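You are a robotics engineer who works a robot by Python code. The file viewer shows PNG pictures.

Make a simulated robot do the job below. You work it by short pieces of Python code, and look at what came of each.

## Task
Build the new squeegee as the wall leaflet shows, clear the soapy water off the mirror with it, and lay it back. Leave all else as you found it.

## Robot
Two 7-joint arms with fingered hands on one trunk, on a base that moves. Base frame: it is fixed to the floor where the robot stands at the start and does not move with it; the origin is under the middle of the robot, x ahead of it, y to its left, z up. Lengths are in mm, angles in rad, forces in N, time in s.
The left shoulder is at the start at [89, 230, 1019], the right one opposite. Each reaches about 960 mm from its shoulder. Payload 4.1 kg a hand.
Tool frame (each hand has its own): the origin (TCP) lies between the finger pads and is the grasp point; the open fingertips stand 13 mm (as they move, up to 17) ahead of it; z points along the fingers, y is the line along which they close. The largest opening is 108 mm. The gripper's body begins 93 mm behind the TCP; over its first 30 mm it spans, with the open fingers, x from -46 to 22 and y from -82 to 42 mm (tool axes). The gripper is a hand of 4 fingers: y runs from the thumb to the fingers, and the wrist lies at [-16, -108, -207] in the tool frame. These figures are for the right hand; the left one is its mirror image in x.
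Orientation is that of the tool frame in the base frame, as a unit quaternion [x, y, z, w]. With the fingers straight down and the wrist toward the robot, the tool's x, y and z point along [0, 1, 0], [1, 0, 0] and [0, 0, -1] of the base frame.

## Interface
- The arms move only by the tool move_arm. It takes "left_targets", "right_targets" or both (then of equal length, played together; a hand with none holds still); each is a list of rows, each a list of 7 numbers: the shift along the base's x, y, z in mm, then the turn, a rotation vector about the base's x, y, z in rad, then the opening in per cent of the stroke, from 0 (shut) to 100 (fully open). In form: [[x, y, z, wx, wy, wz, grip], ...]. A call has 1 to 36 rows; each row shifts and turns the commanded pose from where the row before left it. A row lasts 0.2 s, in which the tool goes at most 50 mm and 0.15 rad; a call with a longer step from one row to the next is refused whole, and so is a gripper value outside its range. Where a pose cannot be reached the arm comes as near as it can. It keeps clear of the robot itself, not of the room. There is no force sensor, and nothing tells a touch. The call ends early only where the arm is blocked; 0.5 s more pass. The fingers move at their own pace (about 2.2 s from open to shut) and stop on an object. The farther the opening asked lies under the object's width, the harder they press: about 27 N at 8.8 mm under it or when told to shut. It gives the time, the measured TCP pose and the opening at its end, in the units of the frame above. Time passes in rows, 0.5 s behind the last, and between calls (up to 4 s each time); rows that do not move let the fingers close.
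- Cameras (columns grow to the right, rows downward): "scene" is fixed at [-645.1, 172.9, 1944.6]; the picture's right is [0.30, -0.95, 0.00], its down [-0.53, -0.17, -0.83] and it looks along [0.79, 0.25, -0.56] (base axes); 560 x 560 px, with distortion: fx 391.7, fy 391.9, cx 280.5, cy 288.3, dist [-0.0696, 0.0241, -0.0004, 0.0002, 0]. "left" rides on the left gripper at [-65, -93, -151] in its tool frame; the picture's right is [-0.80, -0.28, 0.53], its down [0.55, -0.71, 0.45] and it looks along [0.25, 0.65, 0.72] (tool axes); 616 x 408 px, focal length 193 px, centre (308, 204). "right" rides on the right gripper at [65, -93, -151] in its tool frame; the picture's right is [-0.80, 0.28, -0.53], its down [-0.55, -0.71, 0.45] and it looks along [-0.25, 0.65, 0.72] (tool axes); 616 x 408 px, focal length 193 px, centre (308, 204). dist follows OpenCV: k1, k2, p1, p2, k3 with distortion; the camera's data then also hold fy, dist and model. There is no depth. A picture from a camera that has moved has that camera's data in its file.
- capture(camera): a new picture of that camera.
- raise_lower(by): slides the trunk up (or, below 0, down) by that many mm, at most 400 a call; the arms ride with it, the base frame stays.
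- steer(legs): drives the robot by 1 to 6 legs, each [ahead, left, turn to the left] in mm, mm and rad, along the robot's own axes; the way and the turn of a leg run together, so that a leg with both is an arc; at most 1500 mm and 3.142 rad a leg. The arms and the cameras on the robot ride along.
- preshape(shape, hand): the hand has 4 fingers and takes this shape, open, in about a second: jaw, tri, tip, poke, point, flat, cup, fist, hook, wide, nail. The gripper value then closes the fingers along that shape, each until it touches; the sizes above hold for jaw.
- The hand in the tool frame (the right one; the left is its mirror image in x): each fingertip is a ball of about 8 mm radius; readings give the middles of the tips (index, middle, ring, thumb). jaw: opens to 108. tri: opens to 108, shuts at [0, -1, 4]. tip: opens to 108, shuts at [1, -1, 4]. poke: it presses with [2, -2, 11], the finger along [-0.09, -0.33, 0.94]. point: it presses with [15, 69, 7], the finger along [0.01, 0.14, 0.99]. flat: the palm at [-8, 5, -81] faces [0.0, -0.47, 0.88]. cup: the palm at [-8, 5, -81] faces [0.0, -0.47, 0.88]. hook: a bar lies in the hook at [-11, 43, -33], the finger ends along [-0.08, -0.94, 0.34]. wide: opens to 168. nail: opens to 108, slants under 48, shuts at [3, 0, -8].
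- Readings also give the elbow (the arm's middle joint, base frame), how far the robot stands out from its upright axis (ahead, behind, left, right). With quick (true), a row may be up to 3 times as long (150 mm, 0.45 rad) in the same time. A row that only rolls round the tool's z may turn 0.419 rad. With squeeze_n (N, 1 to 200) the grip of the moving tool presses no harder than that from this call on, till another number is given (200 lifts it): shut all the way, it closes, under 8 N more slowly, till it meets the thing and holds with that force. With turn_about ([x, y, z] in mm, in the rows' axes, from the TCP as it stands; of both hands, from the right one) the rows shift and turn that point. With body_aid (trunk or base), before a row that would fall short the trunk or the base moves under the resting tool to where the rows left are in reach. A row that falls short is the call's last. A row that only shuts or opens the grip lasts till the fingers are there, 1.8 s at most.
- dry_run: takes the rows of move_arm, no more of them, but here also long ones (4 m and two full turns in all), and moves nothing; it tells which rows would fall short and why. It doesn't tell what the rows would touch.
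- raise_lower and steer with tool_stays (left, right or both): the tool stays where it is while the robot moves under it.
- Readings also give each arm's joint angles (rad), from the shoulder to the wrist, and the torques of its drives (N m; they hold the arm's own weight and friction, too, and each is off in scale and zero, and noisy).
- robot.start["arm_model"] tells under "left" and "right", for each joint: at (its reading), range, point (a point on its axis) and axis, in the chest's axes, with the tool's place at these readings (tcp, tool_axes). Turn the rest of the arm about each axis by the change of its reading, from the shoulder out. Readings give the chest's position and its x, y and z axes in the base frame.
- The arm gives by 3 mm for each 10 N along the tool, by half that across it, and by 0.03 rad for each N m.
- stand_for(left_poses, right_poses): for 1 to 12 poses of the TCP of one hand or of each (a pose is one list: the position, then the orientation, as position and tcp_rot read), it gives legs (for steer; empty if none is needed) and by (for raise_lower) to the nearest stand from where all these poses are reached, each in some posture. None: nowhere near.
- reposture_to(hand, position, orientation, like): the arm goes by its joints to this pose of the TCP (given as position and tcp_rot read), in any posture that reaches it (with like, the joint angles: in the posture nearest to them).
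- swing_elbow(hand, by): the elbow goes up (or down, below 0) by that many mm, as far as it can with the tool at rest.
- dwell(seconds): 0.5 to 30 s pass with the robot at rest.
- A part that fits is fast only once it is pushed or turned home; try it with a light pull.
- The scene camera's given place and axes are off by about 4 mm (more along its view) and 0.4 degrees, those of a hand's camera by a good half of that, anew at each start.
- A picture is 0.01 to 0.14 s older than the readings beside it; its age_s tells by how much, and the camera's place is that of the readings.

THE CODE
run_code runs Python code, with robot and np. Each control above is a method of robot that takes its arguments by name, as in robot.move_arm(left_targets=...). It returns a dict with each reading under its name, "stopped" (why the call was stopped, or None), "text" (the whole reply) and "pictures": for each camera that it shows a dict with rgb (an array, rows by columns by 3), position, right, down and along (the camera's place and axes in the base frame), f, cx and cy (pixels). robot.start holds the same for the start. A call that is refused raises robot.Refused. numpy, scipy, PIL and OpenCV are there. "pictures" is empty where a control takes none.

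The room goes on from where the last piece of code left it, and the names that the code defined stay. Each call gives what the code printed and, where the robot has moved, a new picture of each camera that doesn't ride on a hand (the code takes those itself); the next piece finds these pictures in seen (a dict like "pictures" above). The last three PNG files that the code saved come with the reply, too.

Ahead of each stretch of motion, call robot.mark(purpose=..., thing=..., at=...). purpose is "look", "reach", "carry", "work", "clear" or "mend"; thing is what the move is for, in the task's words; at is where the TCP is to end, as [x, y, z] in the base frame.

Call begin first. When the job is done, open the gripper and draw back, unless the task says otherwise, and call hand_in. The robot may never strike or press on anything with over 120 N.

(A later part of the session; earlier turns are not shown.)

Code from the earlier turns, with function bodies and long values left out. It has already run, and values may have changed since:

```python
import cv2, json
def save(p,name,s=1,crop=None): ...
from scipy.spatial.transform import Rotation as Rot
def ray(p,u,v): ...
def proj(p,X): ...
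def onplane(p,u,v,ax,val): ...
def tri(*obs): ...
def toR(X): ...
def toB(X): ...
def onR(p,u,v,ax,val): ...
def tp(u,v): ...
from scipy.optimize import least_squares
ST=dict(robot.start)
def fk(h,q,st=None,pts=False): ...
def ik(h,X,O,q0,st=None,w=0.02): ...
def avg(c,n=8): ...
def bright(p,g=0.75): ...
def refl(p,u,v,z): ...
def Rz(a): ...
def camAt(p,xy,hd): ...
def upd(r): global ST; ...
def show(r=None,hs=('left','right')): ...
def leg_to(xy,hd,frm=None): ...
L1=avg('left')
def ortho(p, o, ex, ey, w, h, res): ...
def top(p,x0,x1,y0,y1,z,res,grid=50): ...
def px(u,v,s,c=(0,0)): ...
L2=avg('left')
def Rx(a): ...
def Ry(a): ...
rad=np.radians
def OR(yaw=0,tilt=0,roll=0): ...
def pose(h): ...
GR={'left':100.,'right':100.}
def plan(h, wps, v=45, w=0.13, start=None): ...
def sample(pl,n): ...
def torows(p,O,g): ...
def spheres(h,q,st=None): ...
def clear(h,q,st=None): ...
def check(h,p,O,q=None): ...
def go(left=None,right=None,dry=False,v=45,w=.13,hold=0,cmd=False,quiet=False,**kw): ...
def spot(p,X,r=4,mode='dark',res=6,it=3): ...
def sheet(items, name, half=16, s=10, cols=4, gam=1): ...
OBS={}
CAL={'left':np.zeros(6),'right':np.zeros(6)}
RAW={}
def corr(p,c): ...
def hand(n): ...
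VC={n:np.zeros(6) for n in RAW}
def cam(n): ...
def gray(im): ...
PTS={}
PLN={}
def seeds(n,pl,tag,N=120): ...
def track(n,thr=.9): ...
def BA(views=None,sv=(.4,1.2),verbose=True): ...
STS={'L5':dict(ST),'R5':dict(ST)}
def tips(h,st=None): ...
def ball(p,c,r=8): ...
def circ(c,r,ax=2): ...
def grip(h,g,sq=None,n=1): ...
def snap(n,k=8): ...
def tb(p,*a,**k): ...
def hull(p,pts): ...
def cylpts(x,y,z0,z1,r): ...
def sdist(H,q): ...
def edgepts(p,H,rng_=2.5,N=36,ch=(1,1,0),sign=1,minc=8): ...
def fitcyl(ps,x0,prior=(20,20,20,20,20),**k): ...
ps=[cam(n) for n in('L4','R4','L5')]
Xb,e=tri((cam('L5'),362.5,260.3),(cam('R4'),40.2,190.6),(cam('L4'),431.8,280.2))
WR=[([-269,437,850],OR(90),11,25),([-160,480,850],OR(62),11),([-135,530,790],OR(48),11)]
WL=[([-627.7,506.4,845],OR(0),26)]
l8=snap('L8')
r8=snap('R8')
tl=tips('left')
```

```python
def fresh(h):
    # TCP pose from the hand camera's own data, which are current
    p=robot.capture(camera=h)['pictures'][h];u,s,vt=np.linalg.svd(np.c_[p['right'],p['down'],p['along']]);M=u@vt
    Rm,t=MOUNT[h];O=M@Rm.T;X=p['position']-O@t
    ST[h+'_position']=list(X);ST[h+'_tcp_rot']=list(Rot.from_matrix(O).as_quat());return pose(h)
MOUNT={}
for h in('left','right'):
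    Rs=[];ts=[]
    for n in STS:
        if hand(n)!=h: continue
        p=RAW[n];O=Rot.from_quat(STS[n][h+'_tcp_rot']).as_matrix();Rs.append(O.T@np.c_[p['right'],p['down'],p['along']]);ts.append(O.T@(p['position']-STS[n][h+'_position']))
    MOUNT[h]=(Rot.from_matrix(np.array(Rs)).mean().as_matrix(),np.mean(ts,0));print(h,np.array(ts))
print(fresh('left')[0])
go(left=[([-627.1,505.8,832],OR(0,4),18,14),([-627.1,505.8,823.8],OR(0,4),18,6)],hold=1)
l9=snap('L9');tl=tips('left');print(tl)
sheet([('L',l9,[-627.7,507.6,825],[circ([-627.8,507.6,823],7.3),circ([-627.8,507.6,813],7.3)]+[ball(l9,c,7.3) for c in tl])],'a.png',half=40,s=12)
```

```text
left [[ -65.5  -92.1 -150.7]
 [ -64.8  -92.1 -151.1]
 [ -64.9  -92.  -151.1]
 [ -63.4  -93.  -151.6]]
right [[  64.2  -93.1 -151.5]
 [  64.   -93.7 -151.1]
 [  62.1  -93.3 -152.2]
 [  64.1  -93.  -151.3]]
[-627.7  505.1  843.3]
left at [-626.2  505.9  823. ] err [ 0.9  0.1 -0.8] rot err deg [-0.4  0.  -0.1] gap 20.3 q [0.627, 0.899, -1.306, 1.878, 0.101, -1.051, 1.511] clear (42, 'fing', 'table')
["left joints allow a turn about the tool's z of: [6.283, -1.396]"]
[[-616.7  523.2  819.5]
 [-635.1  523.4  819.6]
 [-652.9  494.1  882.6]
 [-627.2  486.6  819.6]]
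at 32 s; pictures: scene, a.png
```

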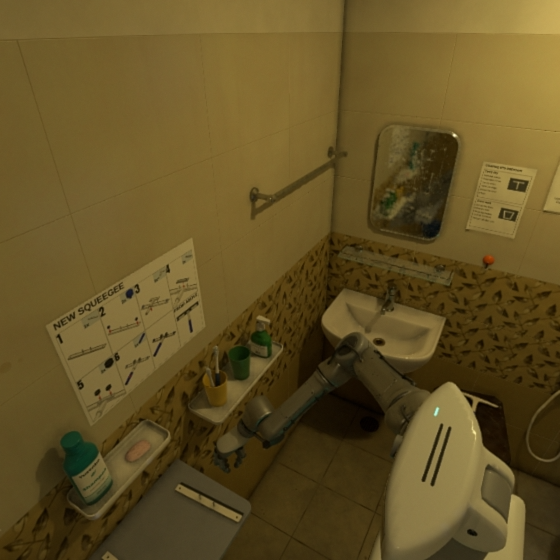

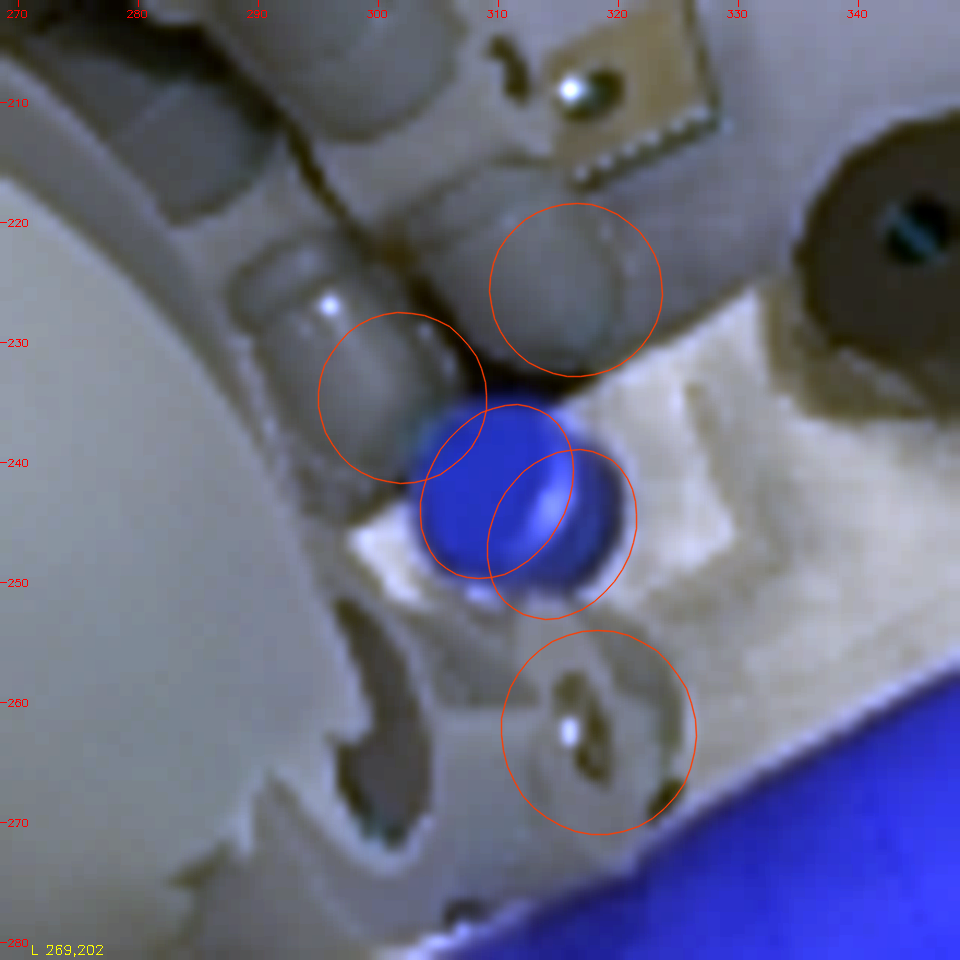

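```python
def rel(h,steps,g=None,**kw):
    rows=[]
    for s in steps:
        s=list(s)+[0]*(6-len(s));rows.append([*map(float,toB(s[:3])),*map(float,toB(s[3:6])),float(GR[h] if g is None else g)])
    r=upd(robot.move_arm(**{h+'_targets':rows},**kw))
    if g is not None: GR[h]=g
    print(h,'at',pose(h)[0],'gap',ST[h+'_finger_gap'],'tips',ST[h+'_fingertips']);return r
rel('left',[[-1,.4,0]],0,squeeze_n=8)
grip('left',0)
l10=snap('L10');tl=tips('left')
sheet([('L',l10,[-627.7,507.6,825],[circ([-627.8,507.6,823],7.3),circ([-627.8,507.6,813],7.3)]+[ball(l10,c,7.3) for c in tl])],'a.png',half=40,s=12)
```

```text
left at [-628.2  505.7  823.3] gap 7.9 tips [[-9.5, 13.5, 4.6], [9.2, 14.3, 4.9], [26.8, -8.1, -60.2], [0.1, -13.1, 4.9]]
left gap 8.3 at [-628.5  505.8  823.4] tips [[-8.8, 12.7, 5.4], [9.7, 13.2, 4.9], [27.1, -7.5, -64.0], [0.0, -11.7, 3.7]]
at 34 s; pictures: scene, a.png
```

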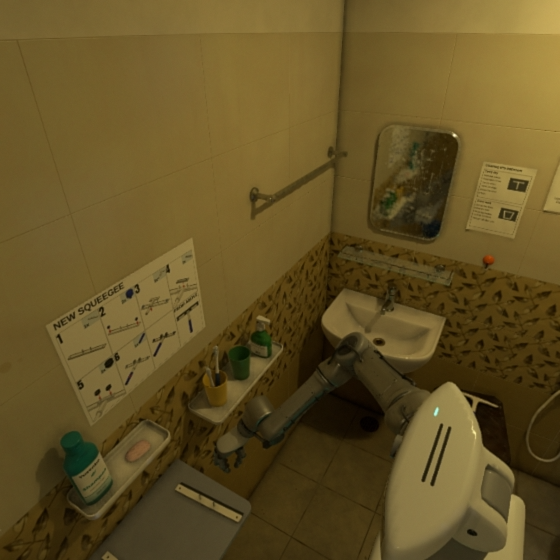

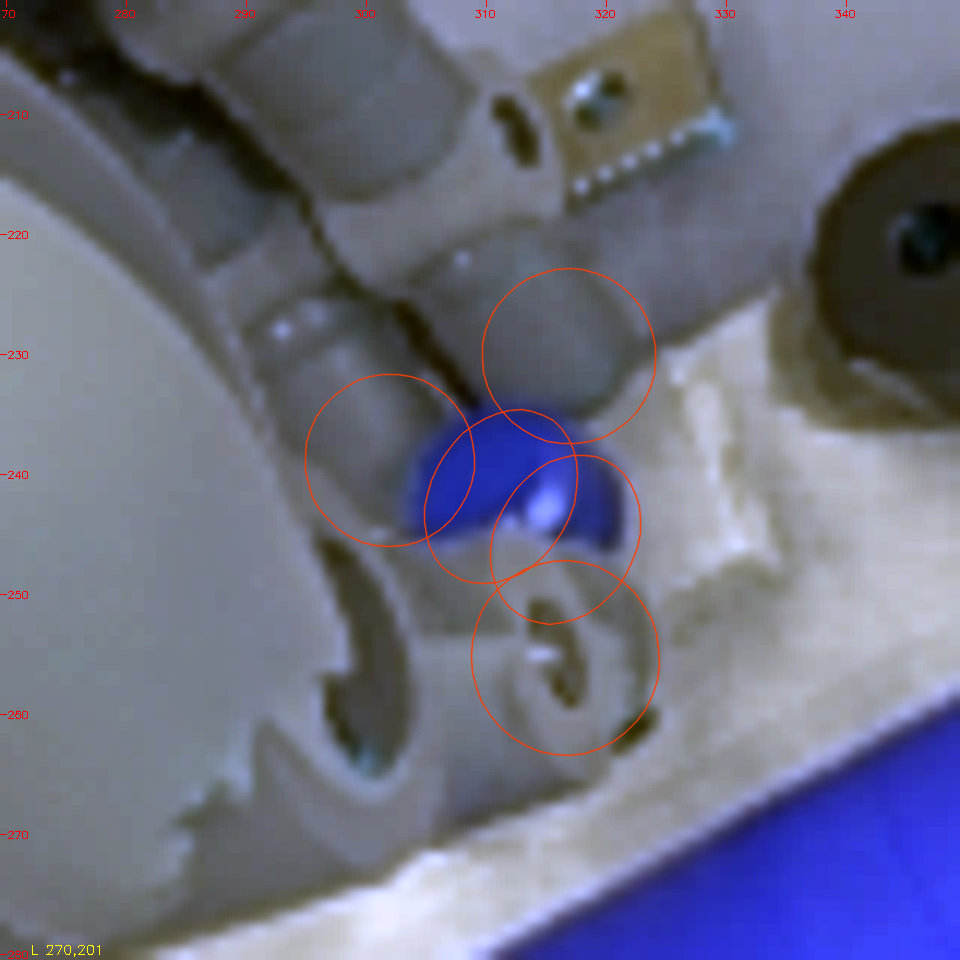

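```python
robot.mark(purpose='carry',thing='first blue plug',at=list(toB([-270.5,420,822])))
rel('left',[[0,0,4],[0,0,7],[0,0,9],[0,0,10]])
l11=snap('L11');tl=tips('left');p,O=pose('left');dz=p-np.array([-628.4,505.8,823.4])
sheet([('L',l11,np.array([-627.7,507.6,825])+dz*.7,[circ(np.array([-627.8,507.6,823])+dz,7.3),circ(np.array([-627.8,507.6,813])+dz,7.3),circ(np.array([-627.8,507.6,806])+dz,2)])],'a.png',half=40,s=12)
```

```text
left at [-627.3  507.4  852.1] gap 9.3 tips [[-9.1, 11.4, 3.8], [10.0, 12.3, 3.6], [26.9, -5.3, -70.4], [0.0, -11.7, 3.7]]
at 35 s; pictures: scene, a.png
```

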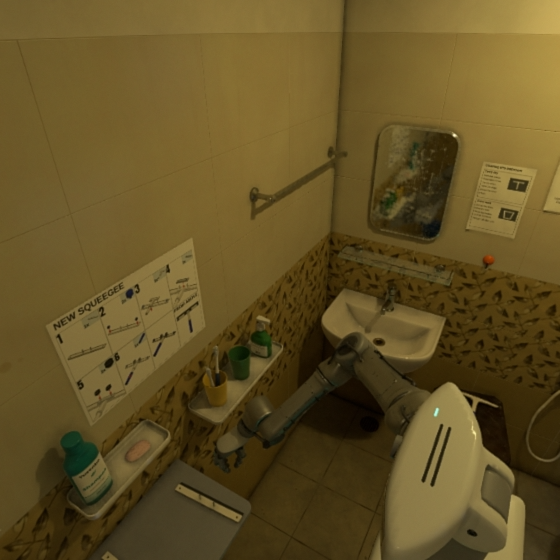

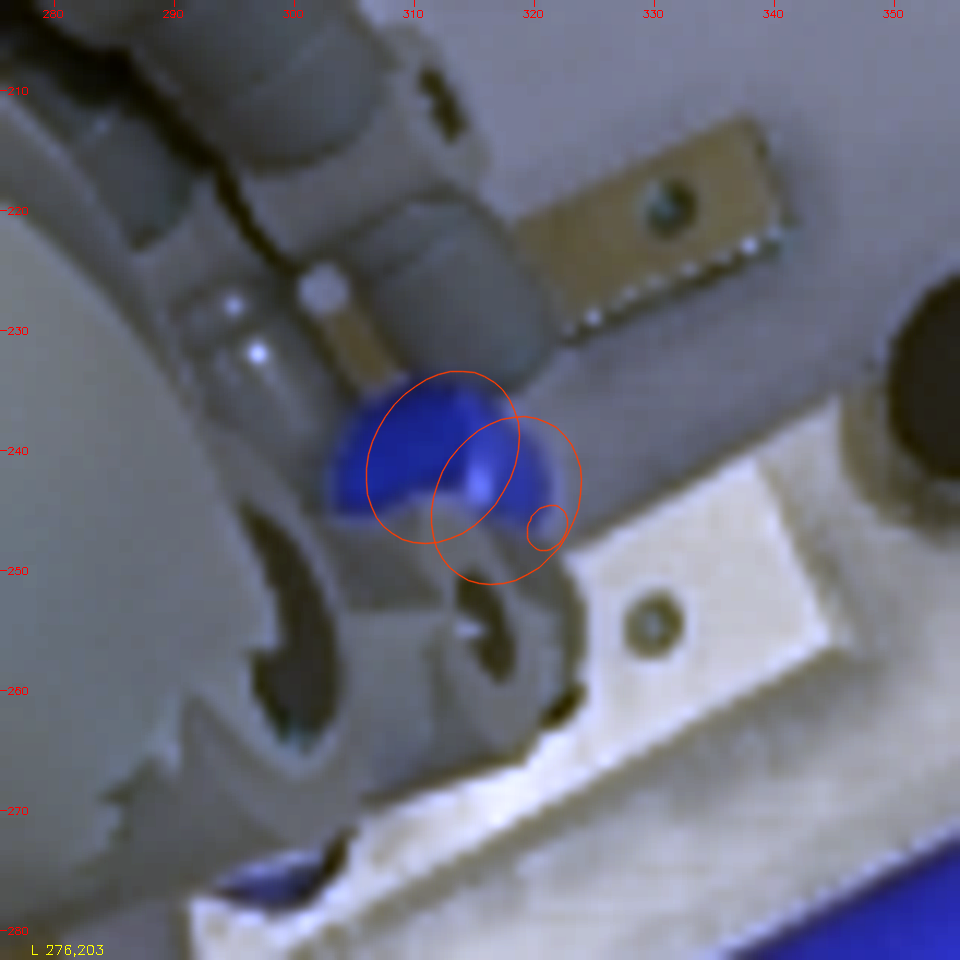

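```python
r8=cam('R8')
hN=spot(r8,[-270.5,420.7,809.3],4.5)[1];hF=spot(r8,[-281.2,617.3,809.3],4.5)[1];print(hN,hF,np.linalg.norm(hN-hF))
go(left=[([-590,495,868],OR(0,4),0,30),([-320,430,868],OR(0,4),0),([-271,419.5,850],OR(0,4),0,25),([-271,419.5,836],OR(0,4),0,10)],hold=1)
l12=snap('L12');r12=snap('R12');p,O=pose('left');print(ST['left_fingertips'])
sheet([('L',l12,hN+[0,0,12],[circ(hN,2.2)]),('R',r12,hN+[0,0,14],[circ(hN,2.2)])],'a.png',half=30,s=12)
save(bright(l12,1),'l.png',2)
```

```text
[-267.   418.8  809.3] [-282.1  616.1  809.3] 197.8828718142017
left at [-269.5  417.4  836.5] err [ 1.5 -2.1  0.5] rot err deg [0.4 0.  0. ] gap 9.3 q [0.787, 0.106, -1.484, 1.635, 0.04, -1.604, 1.695] clear (55, 'fing', 'table')
["left joints allow a turn about the tool's z of: [3.84, -0.873]"]
[[-9.6, 12.2, 3.3], [10.0, 12.3, 3.6], [26.9, -5.3, -70.4], [0.0, -11.7, 3.7]]
at 38 s; pictures: scene, a.png, l.png
```

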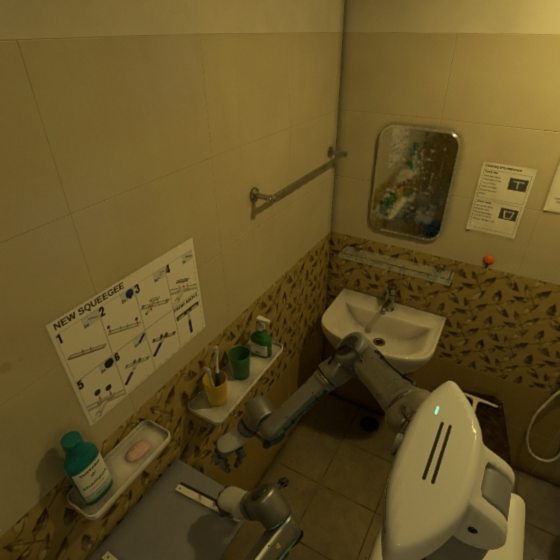

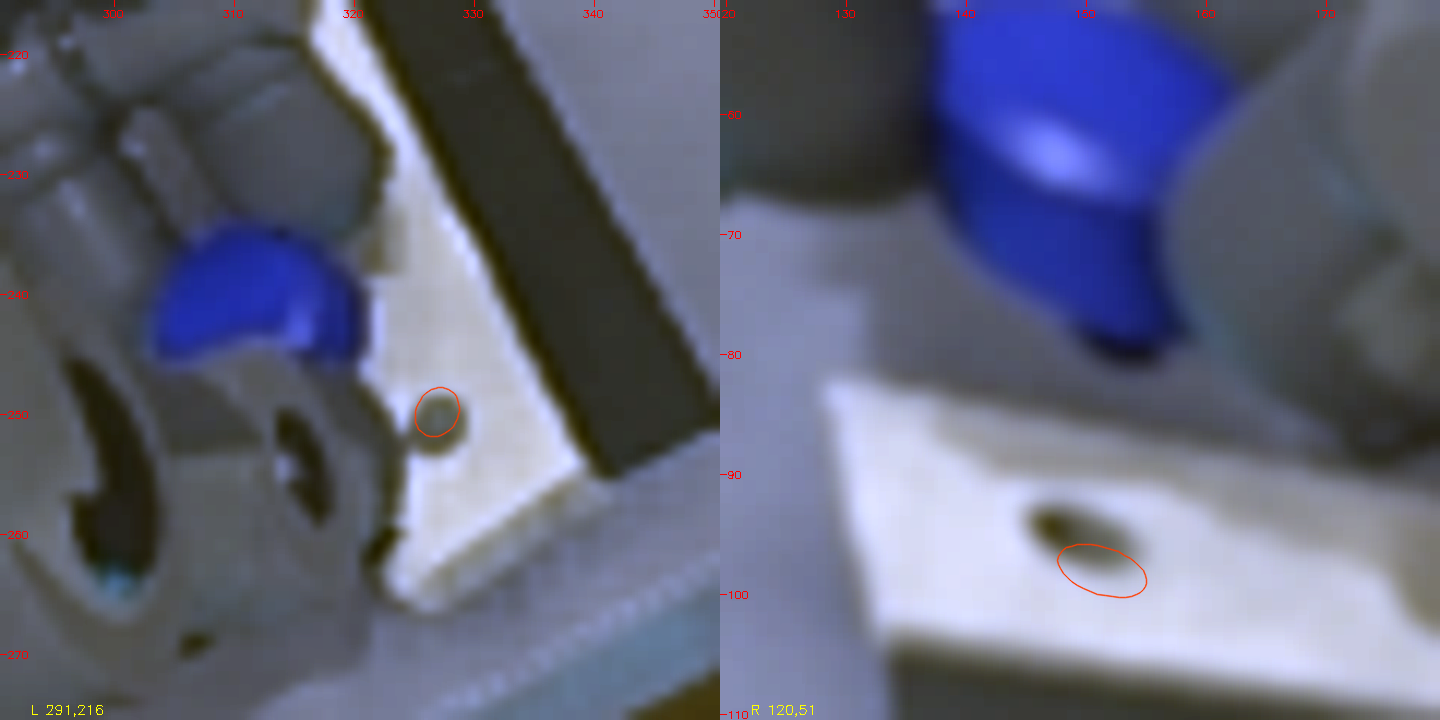

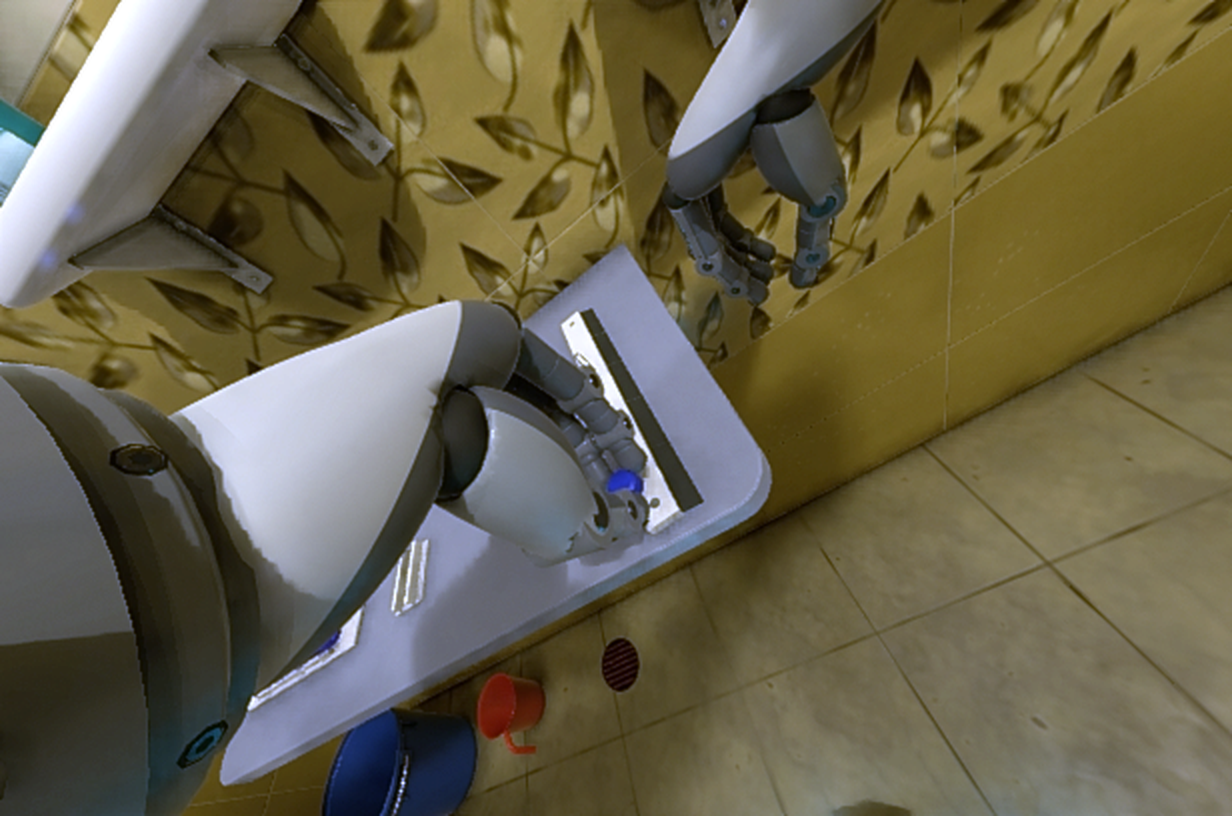

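```python
for k in [k for k in PLN if PLN[k][0]=='tab' and PTS[k][0]>-340]:
    for kk in [kk for kk in OBS if kk[0]==k]: OBS.pop(kk)
    PLN.pop(k)
BV=['L4','R4','L5','R5','L8','L12','R12']
for n in('L8','L12','R12'): seeds(n,'wall',n,70)
seeds('L12','floor','L12',40);seeds('R12','floor','R12',40)
for n in BV: print(n,track(n))
for v in('L12','R12'):
    OBS['hN',v]=spot(cam(v),[-269,418.5,809.3],4)[0];OBS['hF',v]=spot(cam(v),[-282,616,809.3],4.5)[0]
BA(BV,sv=(.6,2))
```

```text
L4 83
R4 85
L5 59
R5 47
L8 61
L12 51
R12 52
median px 0.04764166073213971 n 1578 wall [698.6  -8.1  -0.2]
CAL {'left': array([ 0.1, -0.5,  1.1, -3. , -1.4,  0.3]), 'right': array([-1.8, -1.2, -1.4, -4. , -2.9,  0.4])} sd [0.8 0.8 0.9 1.5 1.3 1.4 0.8 0.7 0.9 1.4 1.4 1.5]
L4 116 [ 0.5 -0.3 -0.1 -0.3 -0.1 -0.2]
R4 129 [ 0.  -0.4 -0.1 -0.5 -0.6  0.4]
L5 117 [-0.4  0.5  0.1  0.3  1.1  1.4]
R5 68 [ 0.  -0.1 -0.2  0.4 -1.3  0.6]
L8 90 [ 0.2 -0.1  0.3  0.3 -0.3 -0.6]
L12 90 [-0.3 -0.2 -0.1 -1.7 -1.3 -0.4]
R12 97 [-0.3  0.3  0.1 -1.7  0.7 -0.8]
chNear [-301.1  469.7  809. ] [('L4', [-0.0, -0.1]), ('R4', [-0.1, -0.1]), ('R5', [-0.1, -0.0])]
chFar [-299.7  667.6  809.3] [('L4', [-0.0, -0.0]), ('R4', [0.1, -0.0]), ('L5', [0.0, 0.0]), ('R5', [-0.0, -0.0])]
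nkNear [-525.   605.2  807.4] [('L4', [0.1, -0.0]), ('R4', [0.0, 0.1]), ('L5', [-0.1, -0.0])]
nkFar [-525.   653.8  806.9] [('L4', [0.1, 0.0]), ('R4', [0.0, 0.4]), ('L5', [-0.2, -0.0])]
plug2 [-627.2  506.9  821.2] [('L4', [-0.1, -0.0]), ('R4', [-0.1, 0.1]), ('L5', [0.0, -0.1])]
hN [-270.   417.6  807.6] [('L12', [3.5, 0.0]), ('R12', [0.0, -0.0])]
hF [-282.4  614.5  809.5] [('L12', [-0.0, -0.0]), ('R12', [-0.0, 0.0])]
at 38 s; pictures: none, as the robot has not moved
```

```python
OBS['hN','L12']=np.array([326.8,250.8]);l12,r12=cam('L12'),cam('R12')
Xb,e=tri((l12,*OBS['hN','L12']),(r12,*OBS['hN','R12']));hN=toR(Xb);PTS['hN']=hN;print(hN,e,pose('left')[0])
def plugm(x,r=7.3):
    # x: centre of the head's underside (3), tilt about room x, y (deg)
    M=Rot.from_rotvec(rad([x[3],x[4],0])).as_matrix()
    return [c@M.T+x[:3] for c in(circ([0,0,0],r),circ([0,0,9],r),circ([0,0,10],r-1),circ([0,0,-7],1.8))]
x=np.r_[pose('left')[0]+[0,.5,-10.4],0,0]
def plugsheet(l,r,x,h,name='a.png'):
    sheet([('L',l,x[:3],plugm(x)+[circ(h,2.3)]),('R',r,x[:3],plugm(x)+[circ(h,2.3)]),('L',l,x[:3]),('R',r,x[:3])],name,half=30,s=11,cols=2,gam=.8)
print(x);plugsheet(l12,r12,x,hN)
```

```text
[-267.2  417.6  810. ] [0.1 0.1] [-269.5  417.4  836.5]
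[-269.5  417.9  826.1    0.     0. ]
at 38 s; pictures: a.png
```

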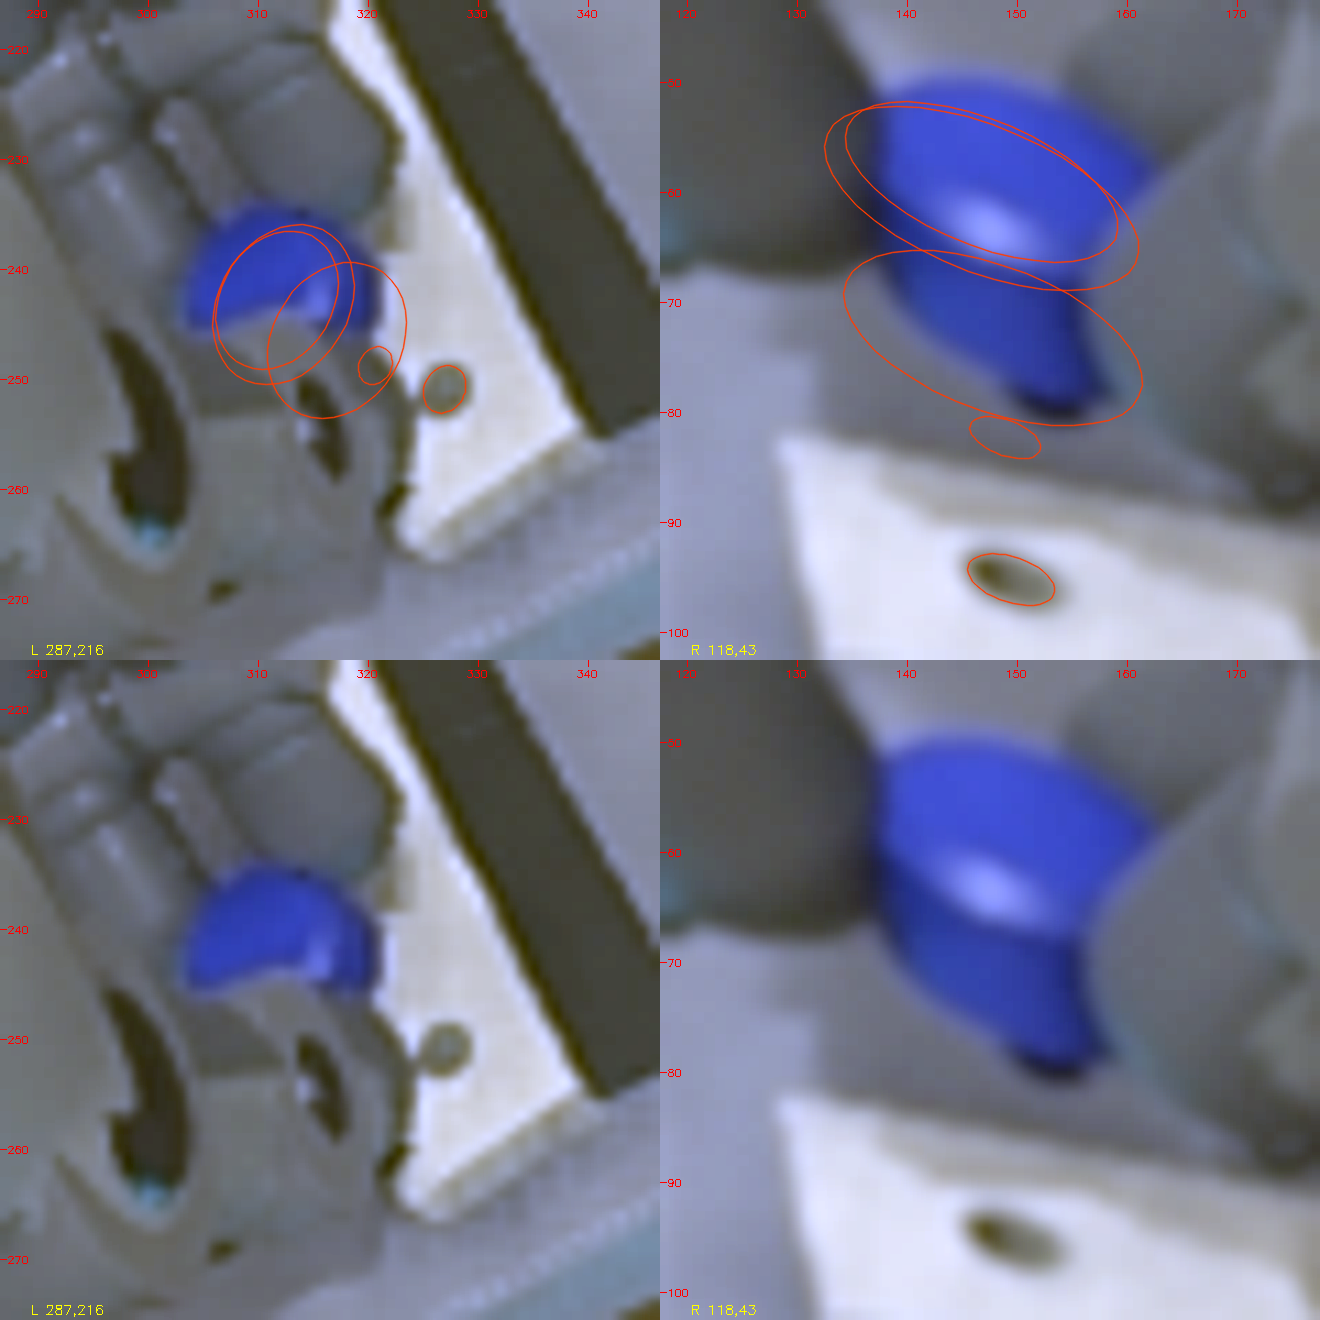

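```python
def plugm(x,r=7.3,hh=10,pl=7):
    M=Rot.from_rotvec(rad([x[3],x[4],0])).as_matrix()
    return [c@M.T+x[:3] for c in(circ([0,0,0],r),circ([0,0,hh-1.2],r),circ([0,0,hh],r-1.2),circ([0,0,-pl],1.9))]
def fitplug(l,r,eL,eR,eP,x0,pri=(.3,.6,1.0)):
    def f(x):
        m=plugm(x[:5],*x[5:]);hd=np.vstack(m[:3]);o=[sdist(hull(l,hd),np.array(eL))/.4,sdist(hull(r,hd),np.array(eR))/.4,x[3:5]/6,(x[5:]-PS)/pri]
        if len(eP): o.append(sdist(hull(r,np.vstack([m[3],circ(x[:3],1.9)])),np.array(eP))/.4)
        return np.concatenate(o)
    s=least_squares(f,np.r_[x0,PS]);print('fit',s.x,'rms',np.sqrt(np.mean(s.fun**2)).round(2),'sd',np.sqrt(np.diag(np.linalg.inv(s.jac.T@s.jac))))
    m=plugm(s.x[:5],*s.x[5:]);tip=m[3][:-1].mean(0);print('tip',tip);return s.x,m,tip
PS=np.array([7.3,10,7.])
xx,m,tip=fitplug(l12,r12,[(303,243),(303.8,239.5),(306.5,236),(309.5,234.2),(312,234),(315.5,235.2),(318.5,237),(320.7,240),(321,243)],
 [(140,50.3),(145,49.3),(150,50),(155,52),(160,55.3),(162.5,57.5),(138.2,68),(140,71.3),(143,74),(147,76.3)],[(150,78.7),(152,79.9),(154.5,80.4),(156.5,79.8)],x)
print('hole-tip',hN-tip)
sheet([('L',l12,xx[:3],m+[circ(hN,2.3)]),('R',r12,xx[:3],m+[circ(hN,2.3)])],'a.png',half=28,s=13,gam=.8)
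```

```text
fit [-270.6  420.3  828.     1.7    1.3    7.6   10.     5.9] rms 0.51 sd [0.4 0.1 0.4 1.6 2.9 0.2 0.4 0.5]
tip [-270.7  420.5  822. ]
hole-tip [  3.5  -2.9 -12.1]
at 38 s; pictures: a.png
```

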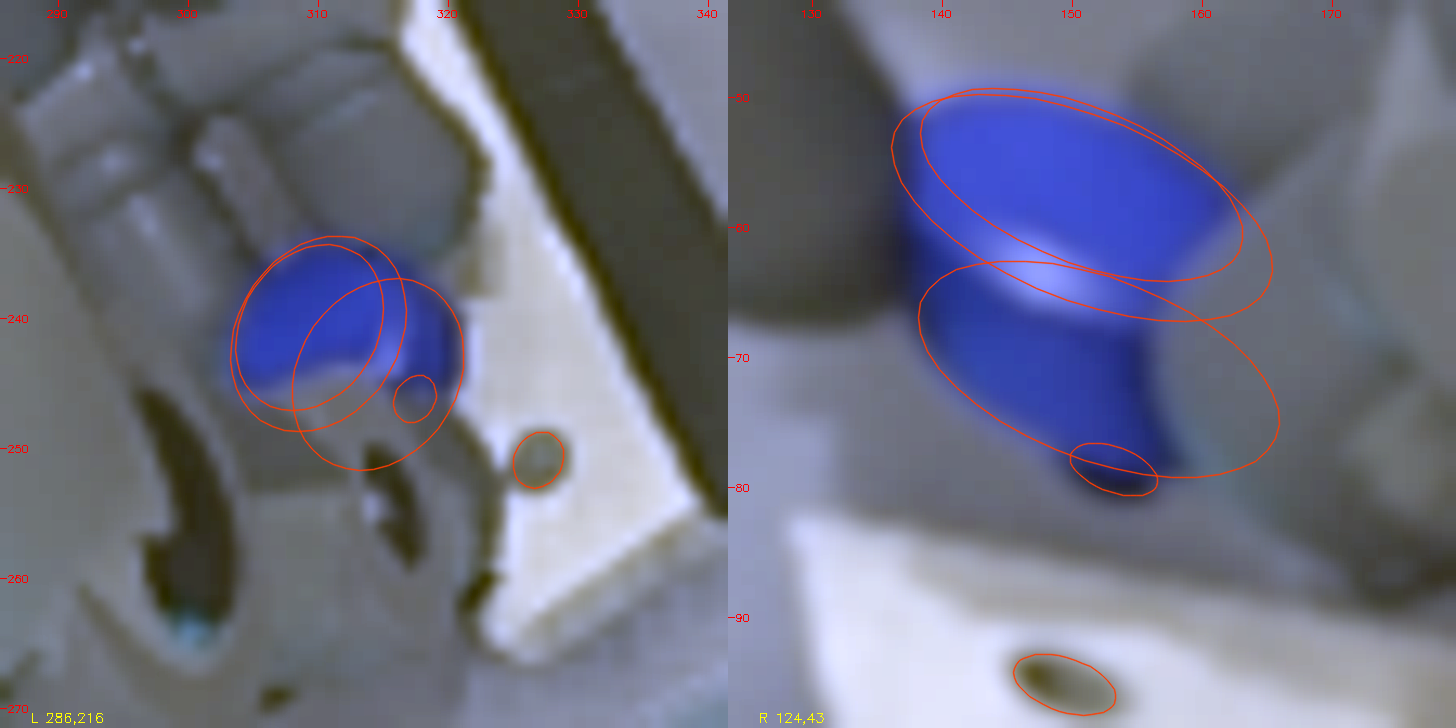

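```python
def shift(pa,pb,uv,half=8,srch=4):
    u,v=np.round(uv).astype(int);k=8
    def g(p,h): return cv2.resize(p['rgb'][v-h:v+h+1,u-h:u+h+1].astype(np.float32),None,fx=k,fy=k,interpolation=cv2.INTER_CUBIC)
    c=cv2.matchTemplate(g(pb,half+srch),g(pa,half),cv2.TM_CCOEFF_NORMED);j,i=np.unravel_index(c.argmax(),c.shape);return np.array([i,j])/k-srch,round(float(c.max()),3)
l13=snap('L13');r13=snap('R13')
print('L hole',shift(l12,l13,(331,251),6),'L plug',shift(l12,l13,(311,241)),'R hole',shift(r12,r13,(150,95)),'R plug',shift(r12,r13,(150,66),14))
print(RAW['L13']['position']-RAW['L12']['position'],RAW['R13']['position']-RAW['R12']['position'])
```

```text
L hole (array([0., 0.]), 0.994) L plug (array([0., 0.]), 0.998) R hole (array([0., 0.]), 0.999) R plug (array([0., 0.]), 0.999)
[0. 0. 0.] [0. 0. 0.]
at 38 s; pictures: none, as the robot has not moved
```

```python
rel('left',[[3.4,-2.9,-5],[0,0,-4],[0,0,0]])
l14=snap('L14');r14=snap('R14')
def refine(n,ref,pts,verbose=True):
    # correct view n's own pose from known static points (tracked patches)
    track(n);ks=[k for k in PTS if (k,n) in OBS and sum((k,v) in OBS for v in BV)>=2]
    X=toB(np.array([PTS[k] for k in ks]));uv=np.array([OBS[k,n] for k in ks])
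    s=least_squares(lambda c:np.r_[((proj(corr(RAW[n],CAL[hand(n)]+c),X)-uv)/.2).ravel(),c/([.8]*3+[3]*3)],np.zeros(6),loss='cauchy');VC[n]=s.x
    if verbose: print(n,len(ks),s.x,np.median(np.abs(s.fun))*.2)
    return cam(n)
l14=refine('L14',None,None);r14=refine('R14',None,None)
print('hole in R',shift(r12,r14,(150,95),5),'R cam shift',r14['position']-r12['position'])
def carried(pa,pb,pts):
    Ma=np.c_[pa['right'],pa['down'],pa['along']];Mb=np.c_[pb['right'],pb['down'],pb['along']]
    return toR((toB(pts)-pa['position'])@Ma@Mb.T+pb['position'])
m2=[carried(l12,l14,c) for c in m];print('hole-tip',hN-m2[3][:-1].mean(0),'plug in L',shift(l12,l14,(310,240),5))
sheet([('L',l14,m2[0][0],m2+[circ(hN,2.3)]),('R',r14,hN+[0,0,8],m2+[circ(hN,2.3)]),('L',l14,m2[0][0]),('R',r14,hN+[0,0,8])],'a.png',half=28,s=12,gam=.8,cols=2)
```

```text
left at [-266.4  414.9  829.6] gap 9.2 tips [[-9.6, 12.2, 3.3], [10.0, 12.3, 3.6], [26.9, -5.3, -70.4], [0.0, -11.7, 3.7]]
L14 77 [ 0.4  0.1  1.  -2.3  0.  -0.3] 0.060390639616358044
R14 86 [-0.3  0.2  0.1 -1.7  0.8 -0.7] 0.053222646733473766
hole in R (array([ 1. , -0.6]), 0.711) R cam shift [-0.1 -0.   0. ]
hole-tip [ 0.3 -0.3 -2.8] plug in L (array([-0.1,  0.5]), 0.921)
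at 39 s; pictures: scene, a.png
```

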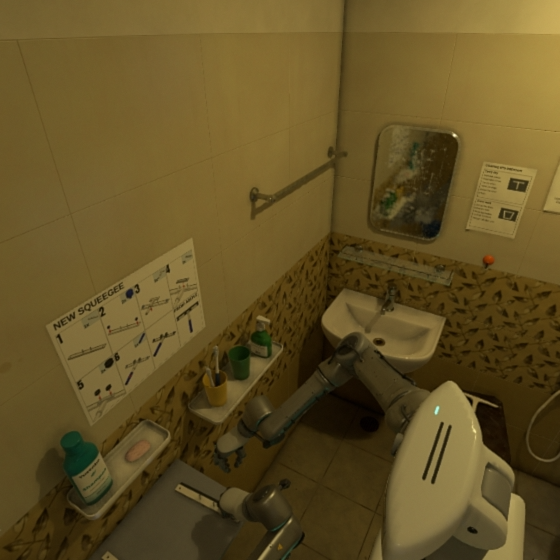

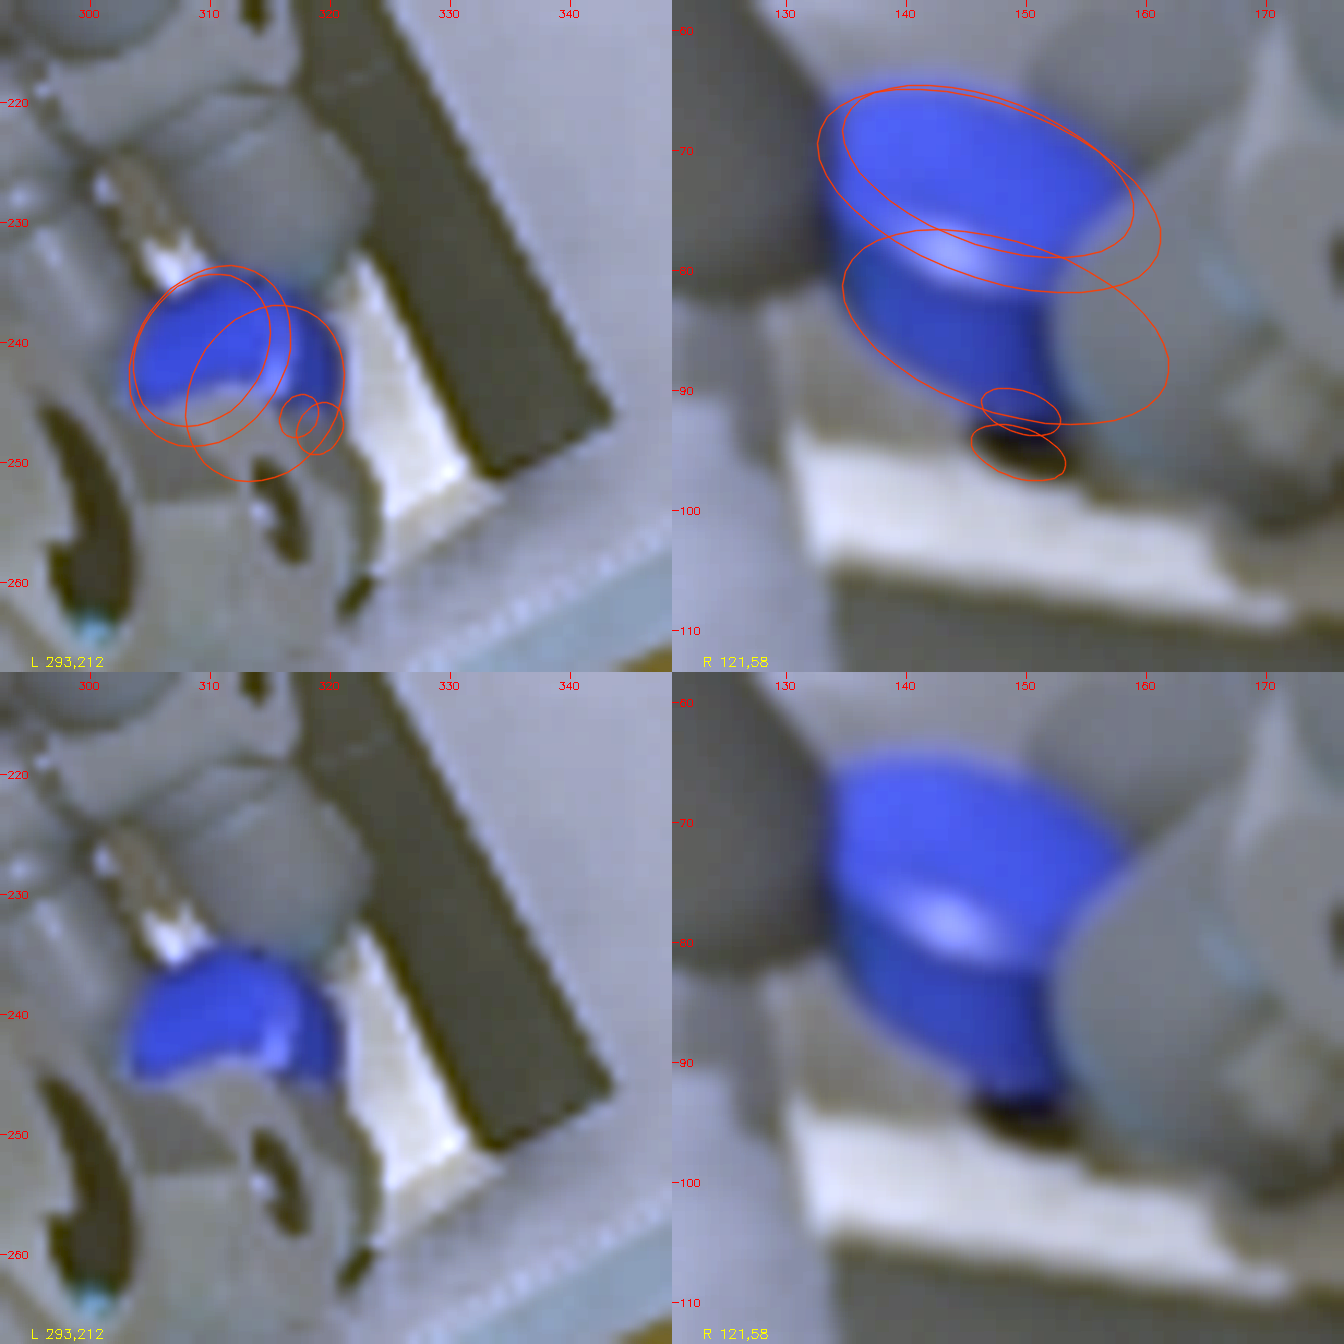

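```python
robot.mark(purpose='work',thing='first blue plug into the channel',at=list(toB([-266.3,414.7,819])))
rel('left',[[.3,-.3,-2],[0,0,-2.5],[0,0,-2.5],[0,0,-2],[0,0,0]])
def look(i,v=False):
    snap(f'L{i}');snap(f'R{i}');return refine(f'L{i}',0,0,v),refine(f'R{i}',0,0,v)
l15,r15=look(15)
m3=[carried(l12,l15,c) for c in m];print('hole-head underside',hN-m3[0][:-1].mean(0),'plug in L',shift(l12,l15,(310,240),5),'channel in R',shift(r14,r15,(134,104),4))
seat=plugm(np.r_[hN,0,0],7.6,10,6)[:3]
sheet([('L',l15,hN+[0,0,5],seat),('R',r15,hN+[0,0,5],seat),('L',l15,hN+[0,0,5]),('R',r15,hN+[0,0,5])],'a.png',half=28,s=12,gam=.8,cols=2)
```

```text
left at [-265.4  413.7  823.3] gap 10.1 tips [[-9.6, 12.2, 3.3], [10.3, 11.3, 3.7], [26.9, -5.3, -70.4], [-1.4, -11.8, 2.8]]
hole-head underside [-0.6  0.2 -3.2] plug in L (array([-0.8,  0.1]), 0.96) channel in R (array([-0.8,  1.9]), 0.981)
at 41 s; pictures: scene, a.png
```

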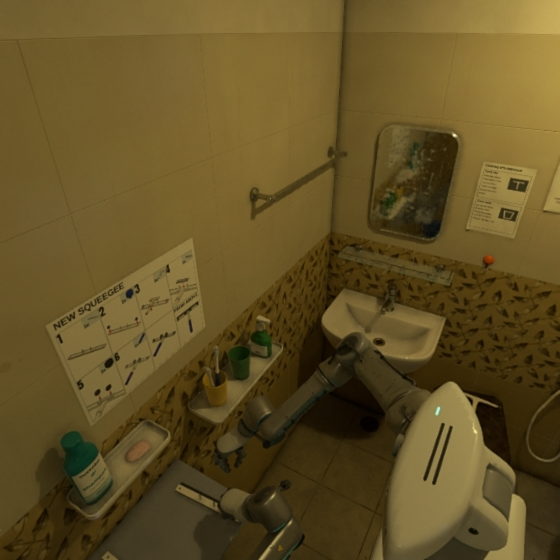

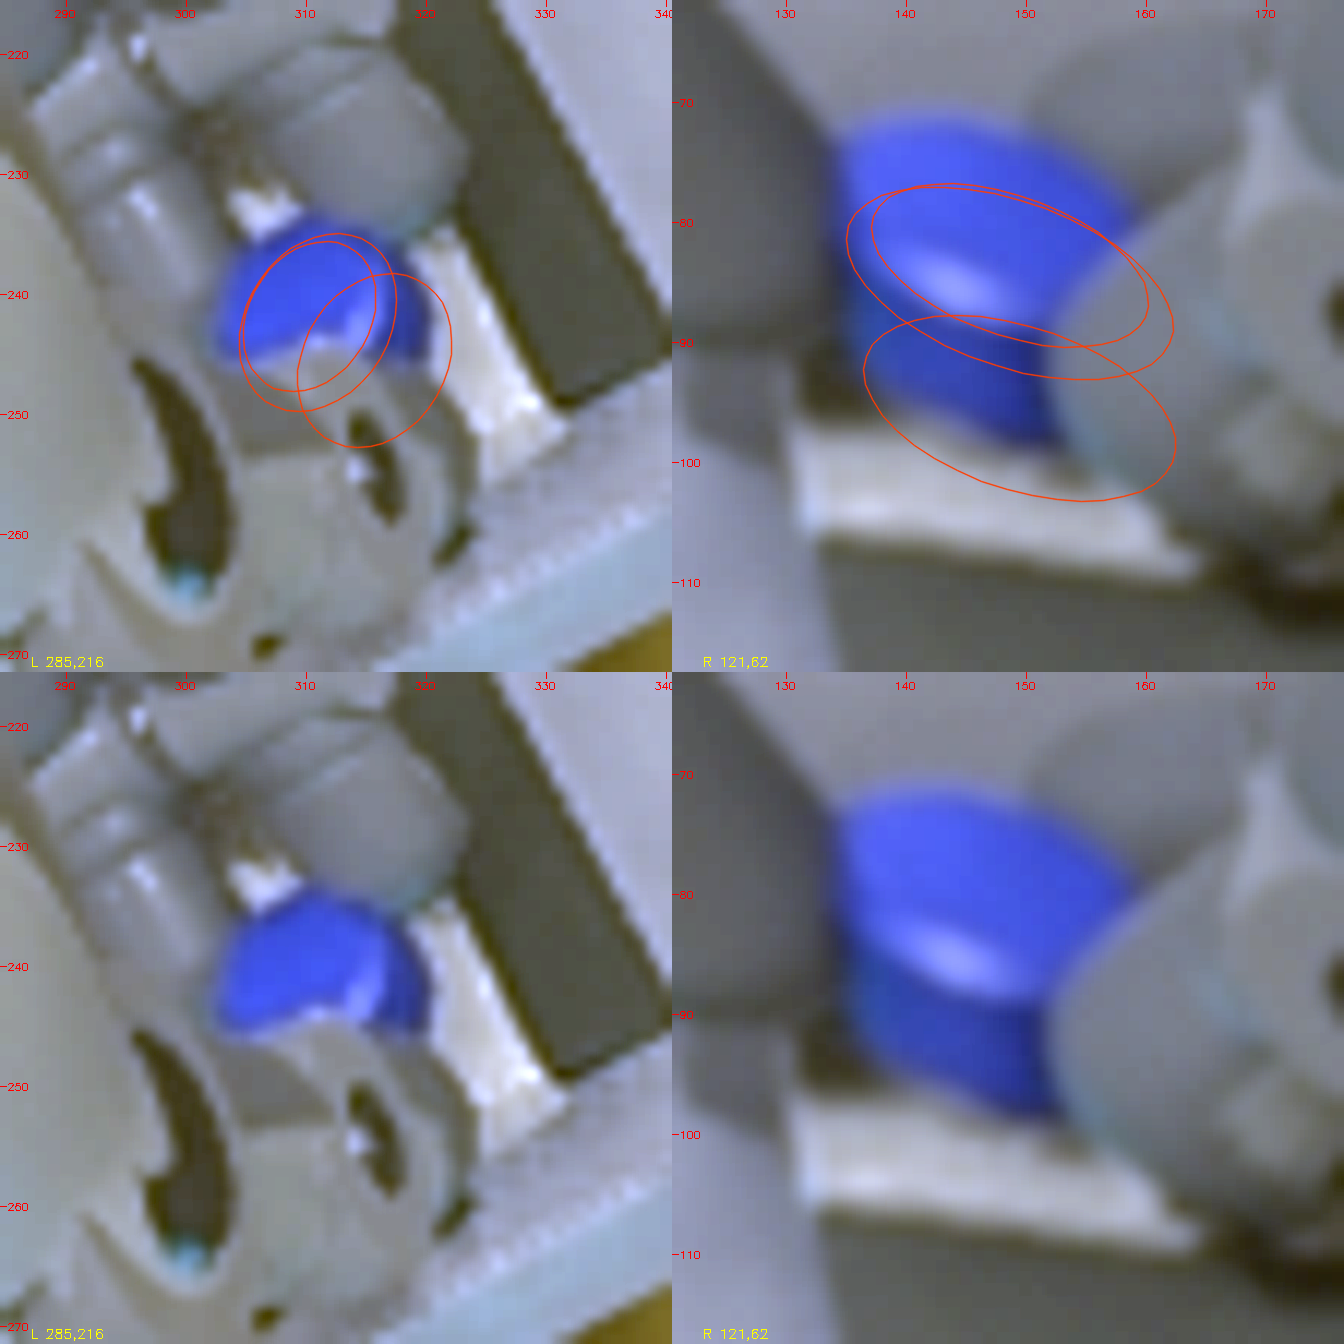

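```python
rel('left',[[0,0,0],[0,0,-1],[0,0,-1.5],[0,0,-1.5],[0,0,0]],squeeze_n=20)
l16,r16=look(16)
m3=[carried(l12,l16,c) for c in m];print('hole-head underside',hN-m3[0][:-1].mean(0),'plug in L',shift(l12,l16,(310,240),5),'channel in R',shift(r14,r16,(134,104),4),'plug in R',shift(r15,r16,(144,82),8,8))
seat=plugm(np.r_[hN+[1.7,-.5,0],0,0],7.6,10,6)[:3]
sheet([('L',l16,hN+[0,0,5],seat),('R',r16,hN+[0,0,5],seat),('L',l16,hN+[0,0,5]),('R',r16,hN+[0,0,5])],'a.png',half=28,s=12,gam=.8,cols=2)
```

```text
left at [-265.8  413.4  819.4] gap 8.5 tips [[-10.2, 10.8, 3.8], [10.0, 10.7, 3.0], [27.0, -4.9, -70.7], [-0.8, -9.5, 2.5]]
hole-head underside [-0.7  0.7 -0.1] plug in L (array([-1.9, -0.8]), 0.843) channel in R (array([0. , 2.2]), 0.97) plug in R (array([0.6, 3.2]), 0.92)
at 42 s; pictures: scene, a.png
```

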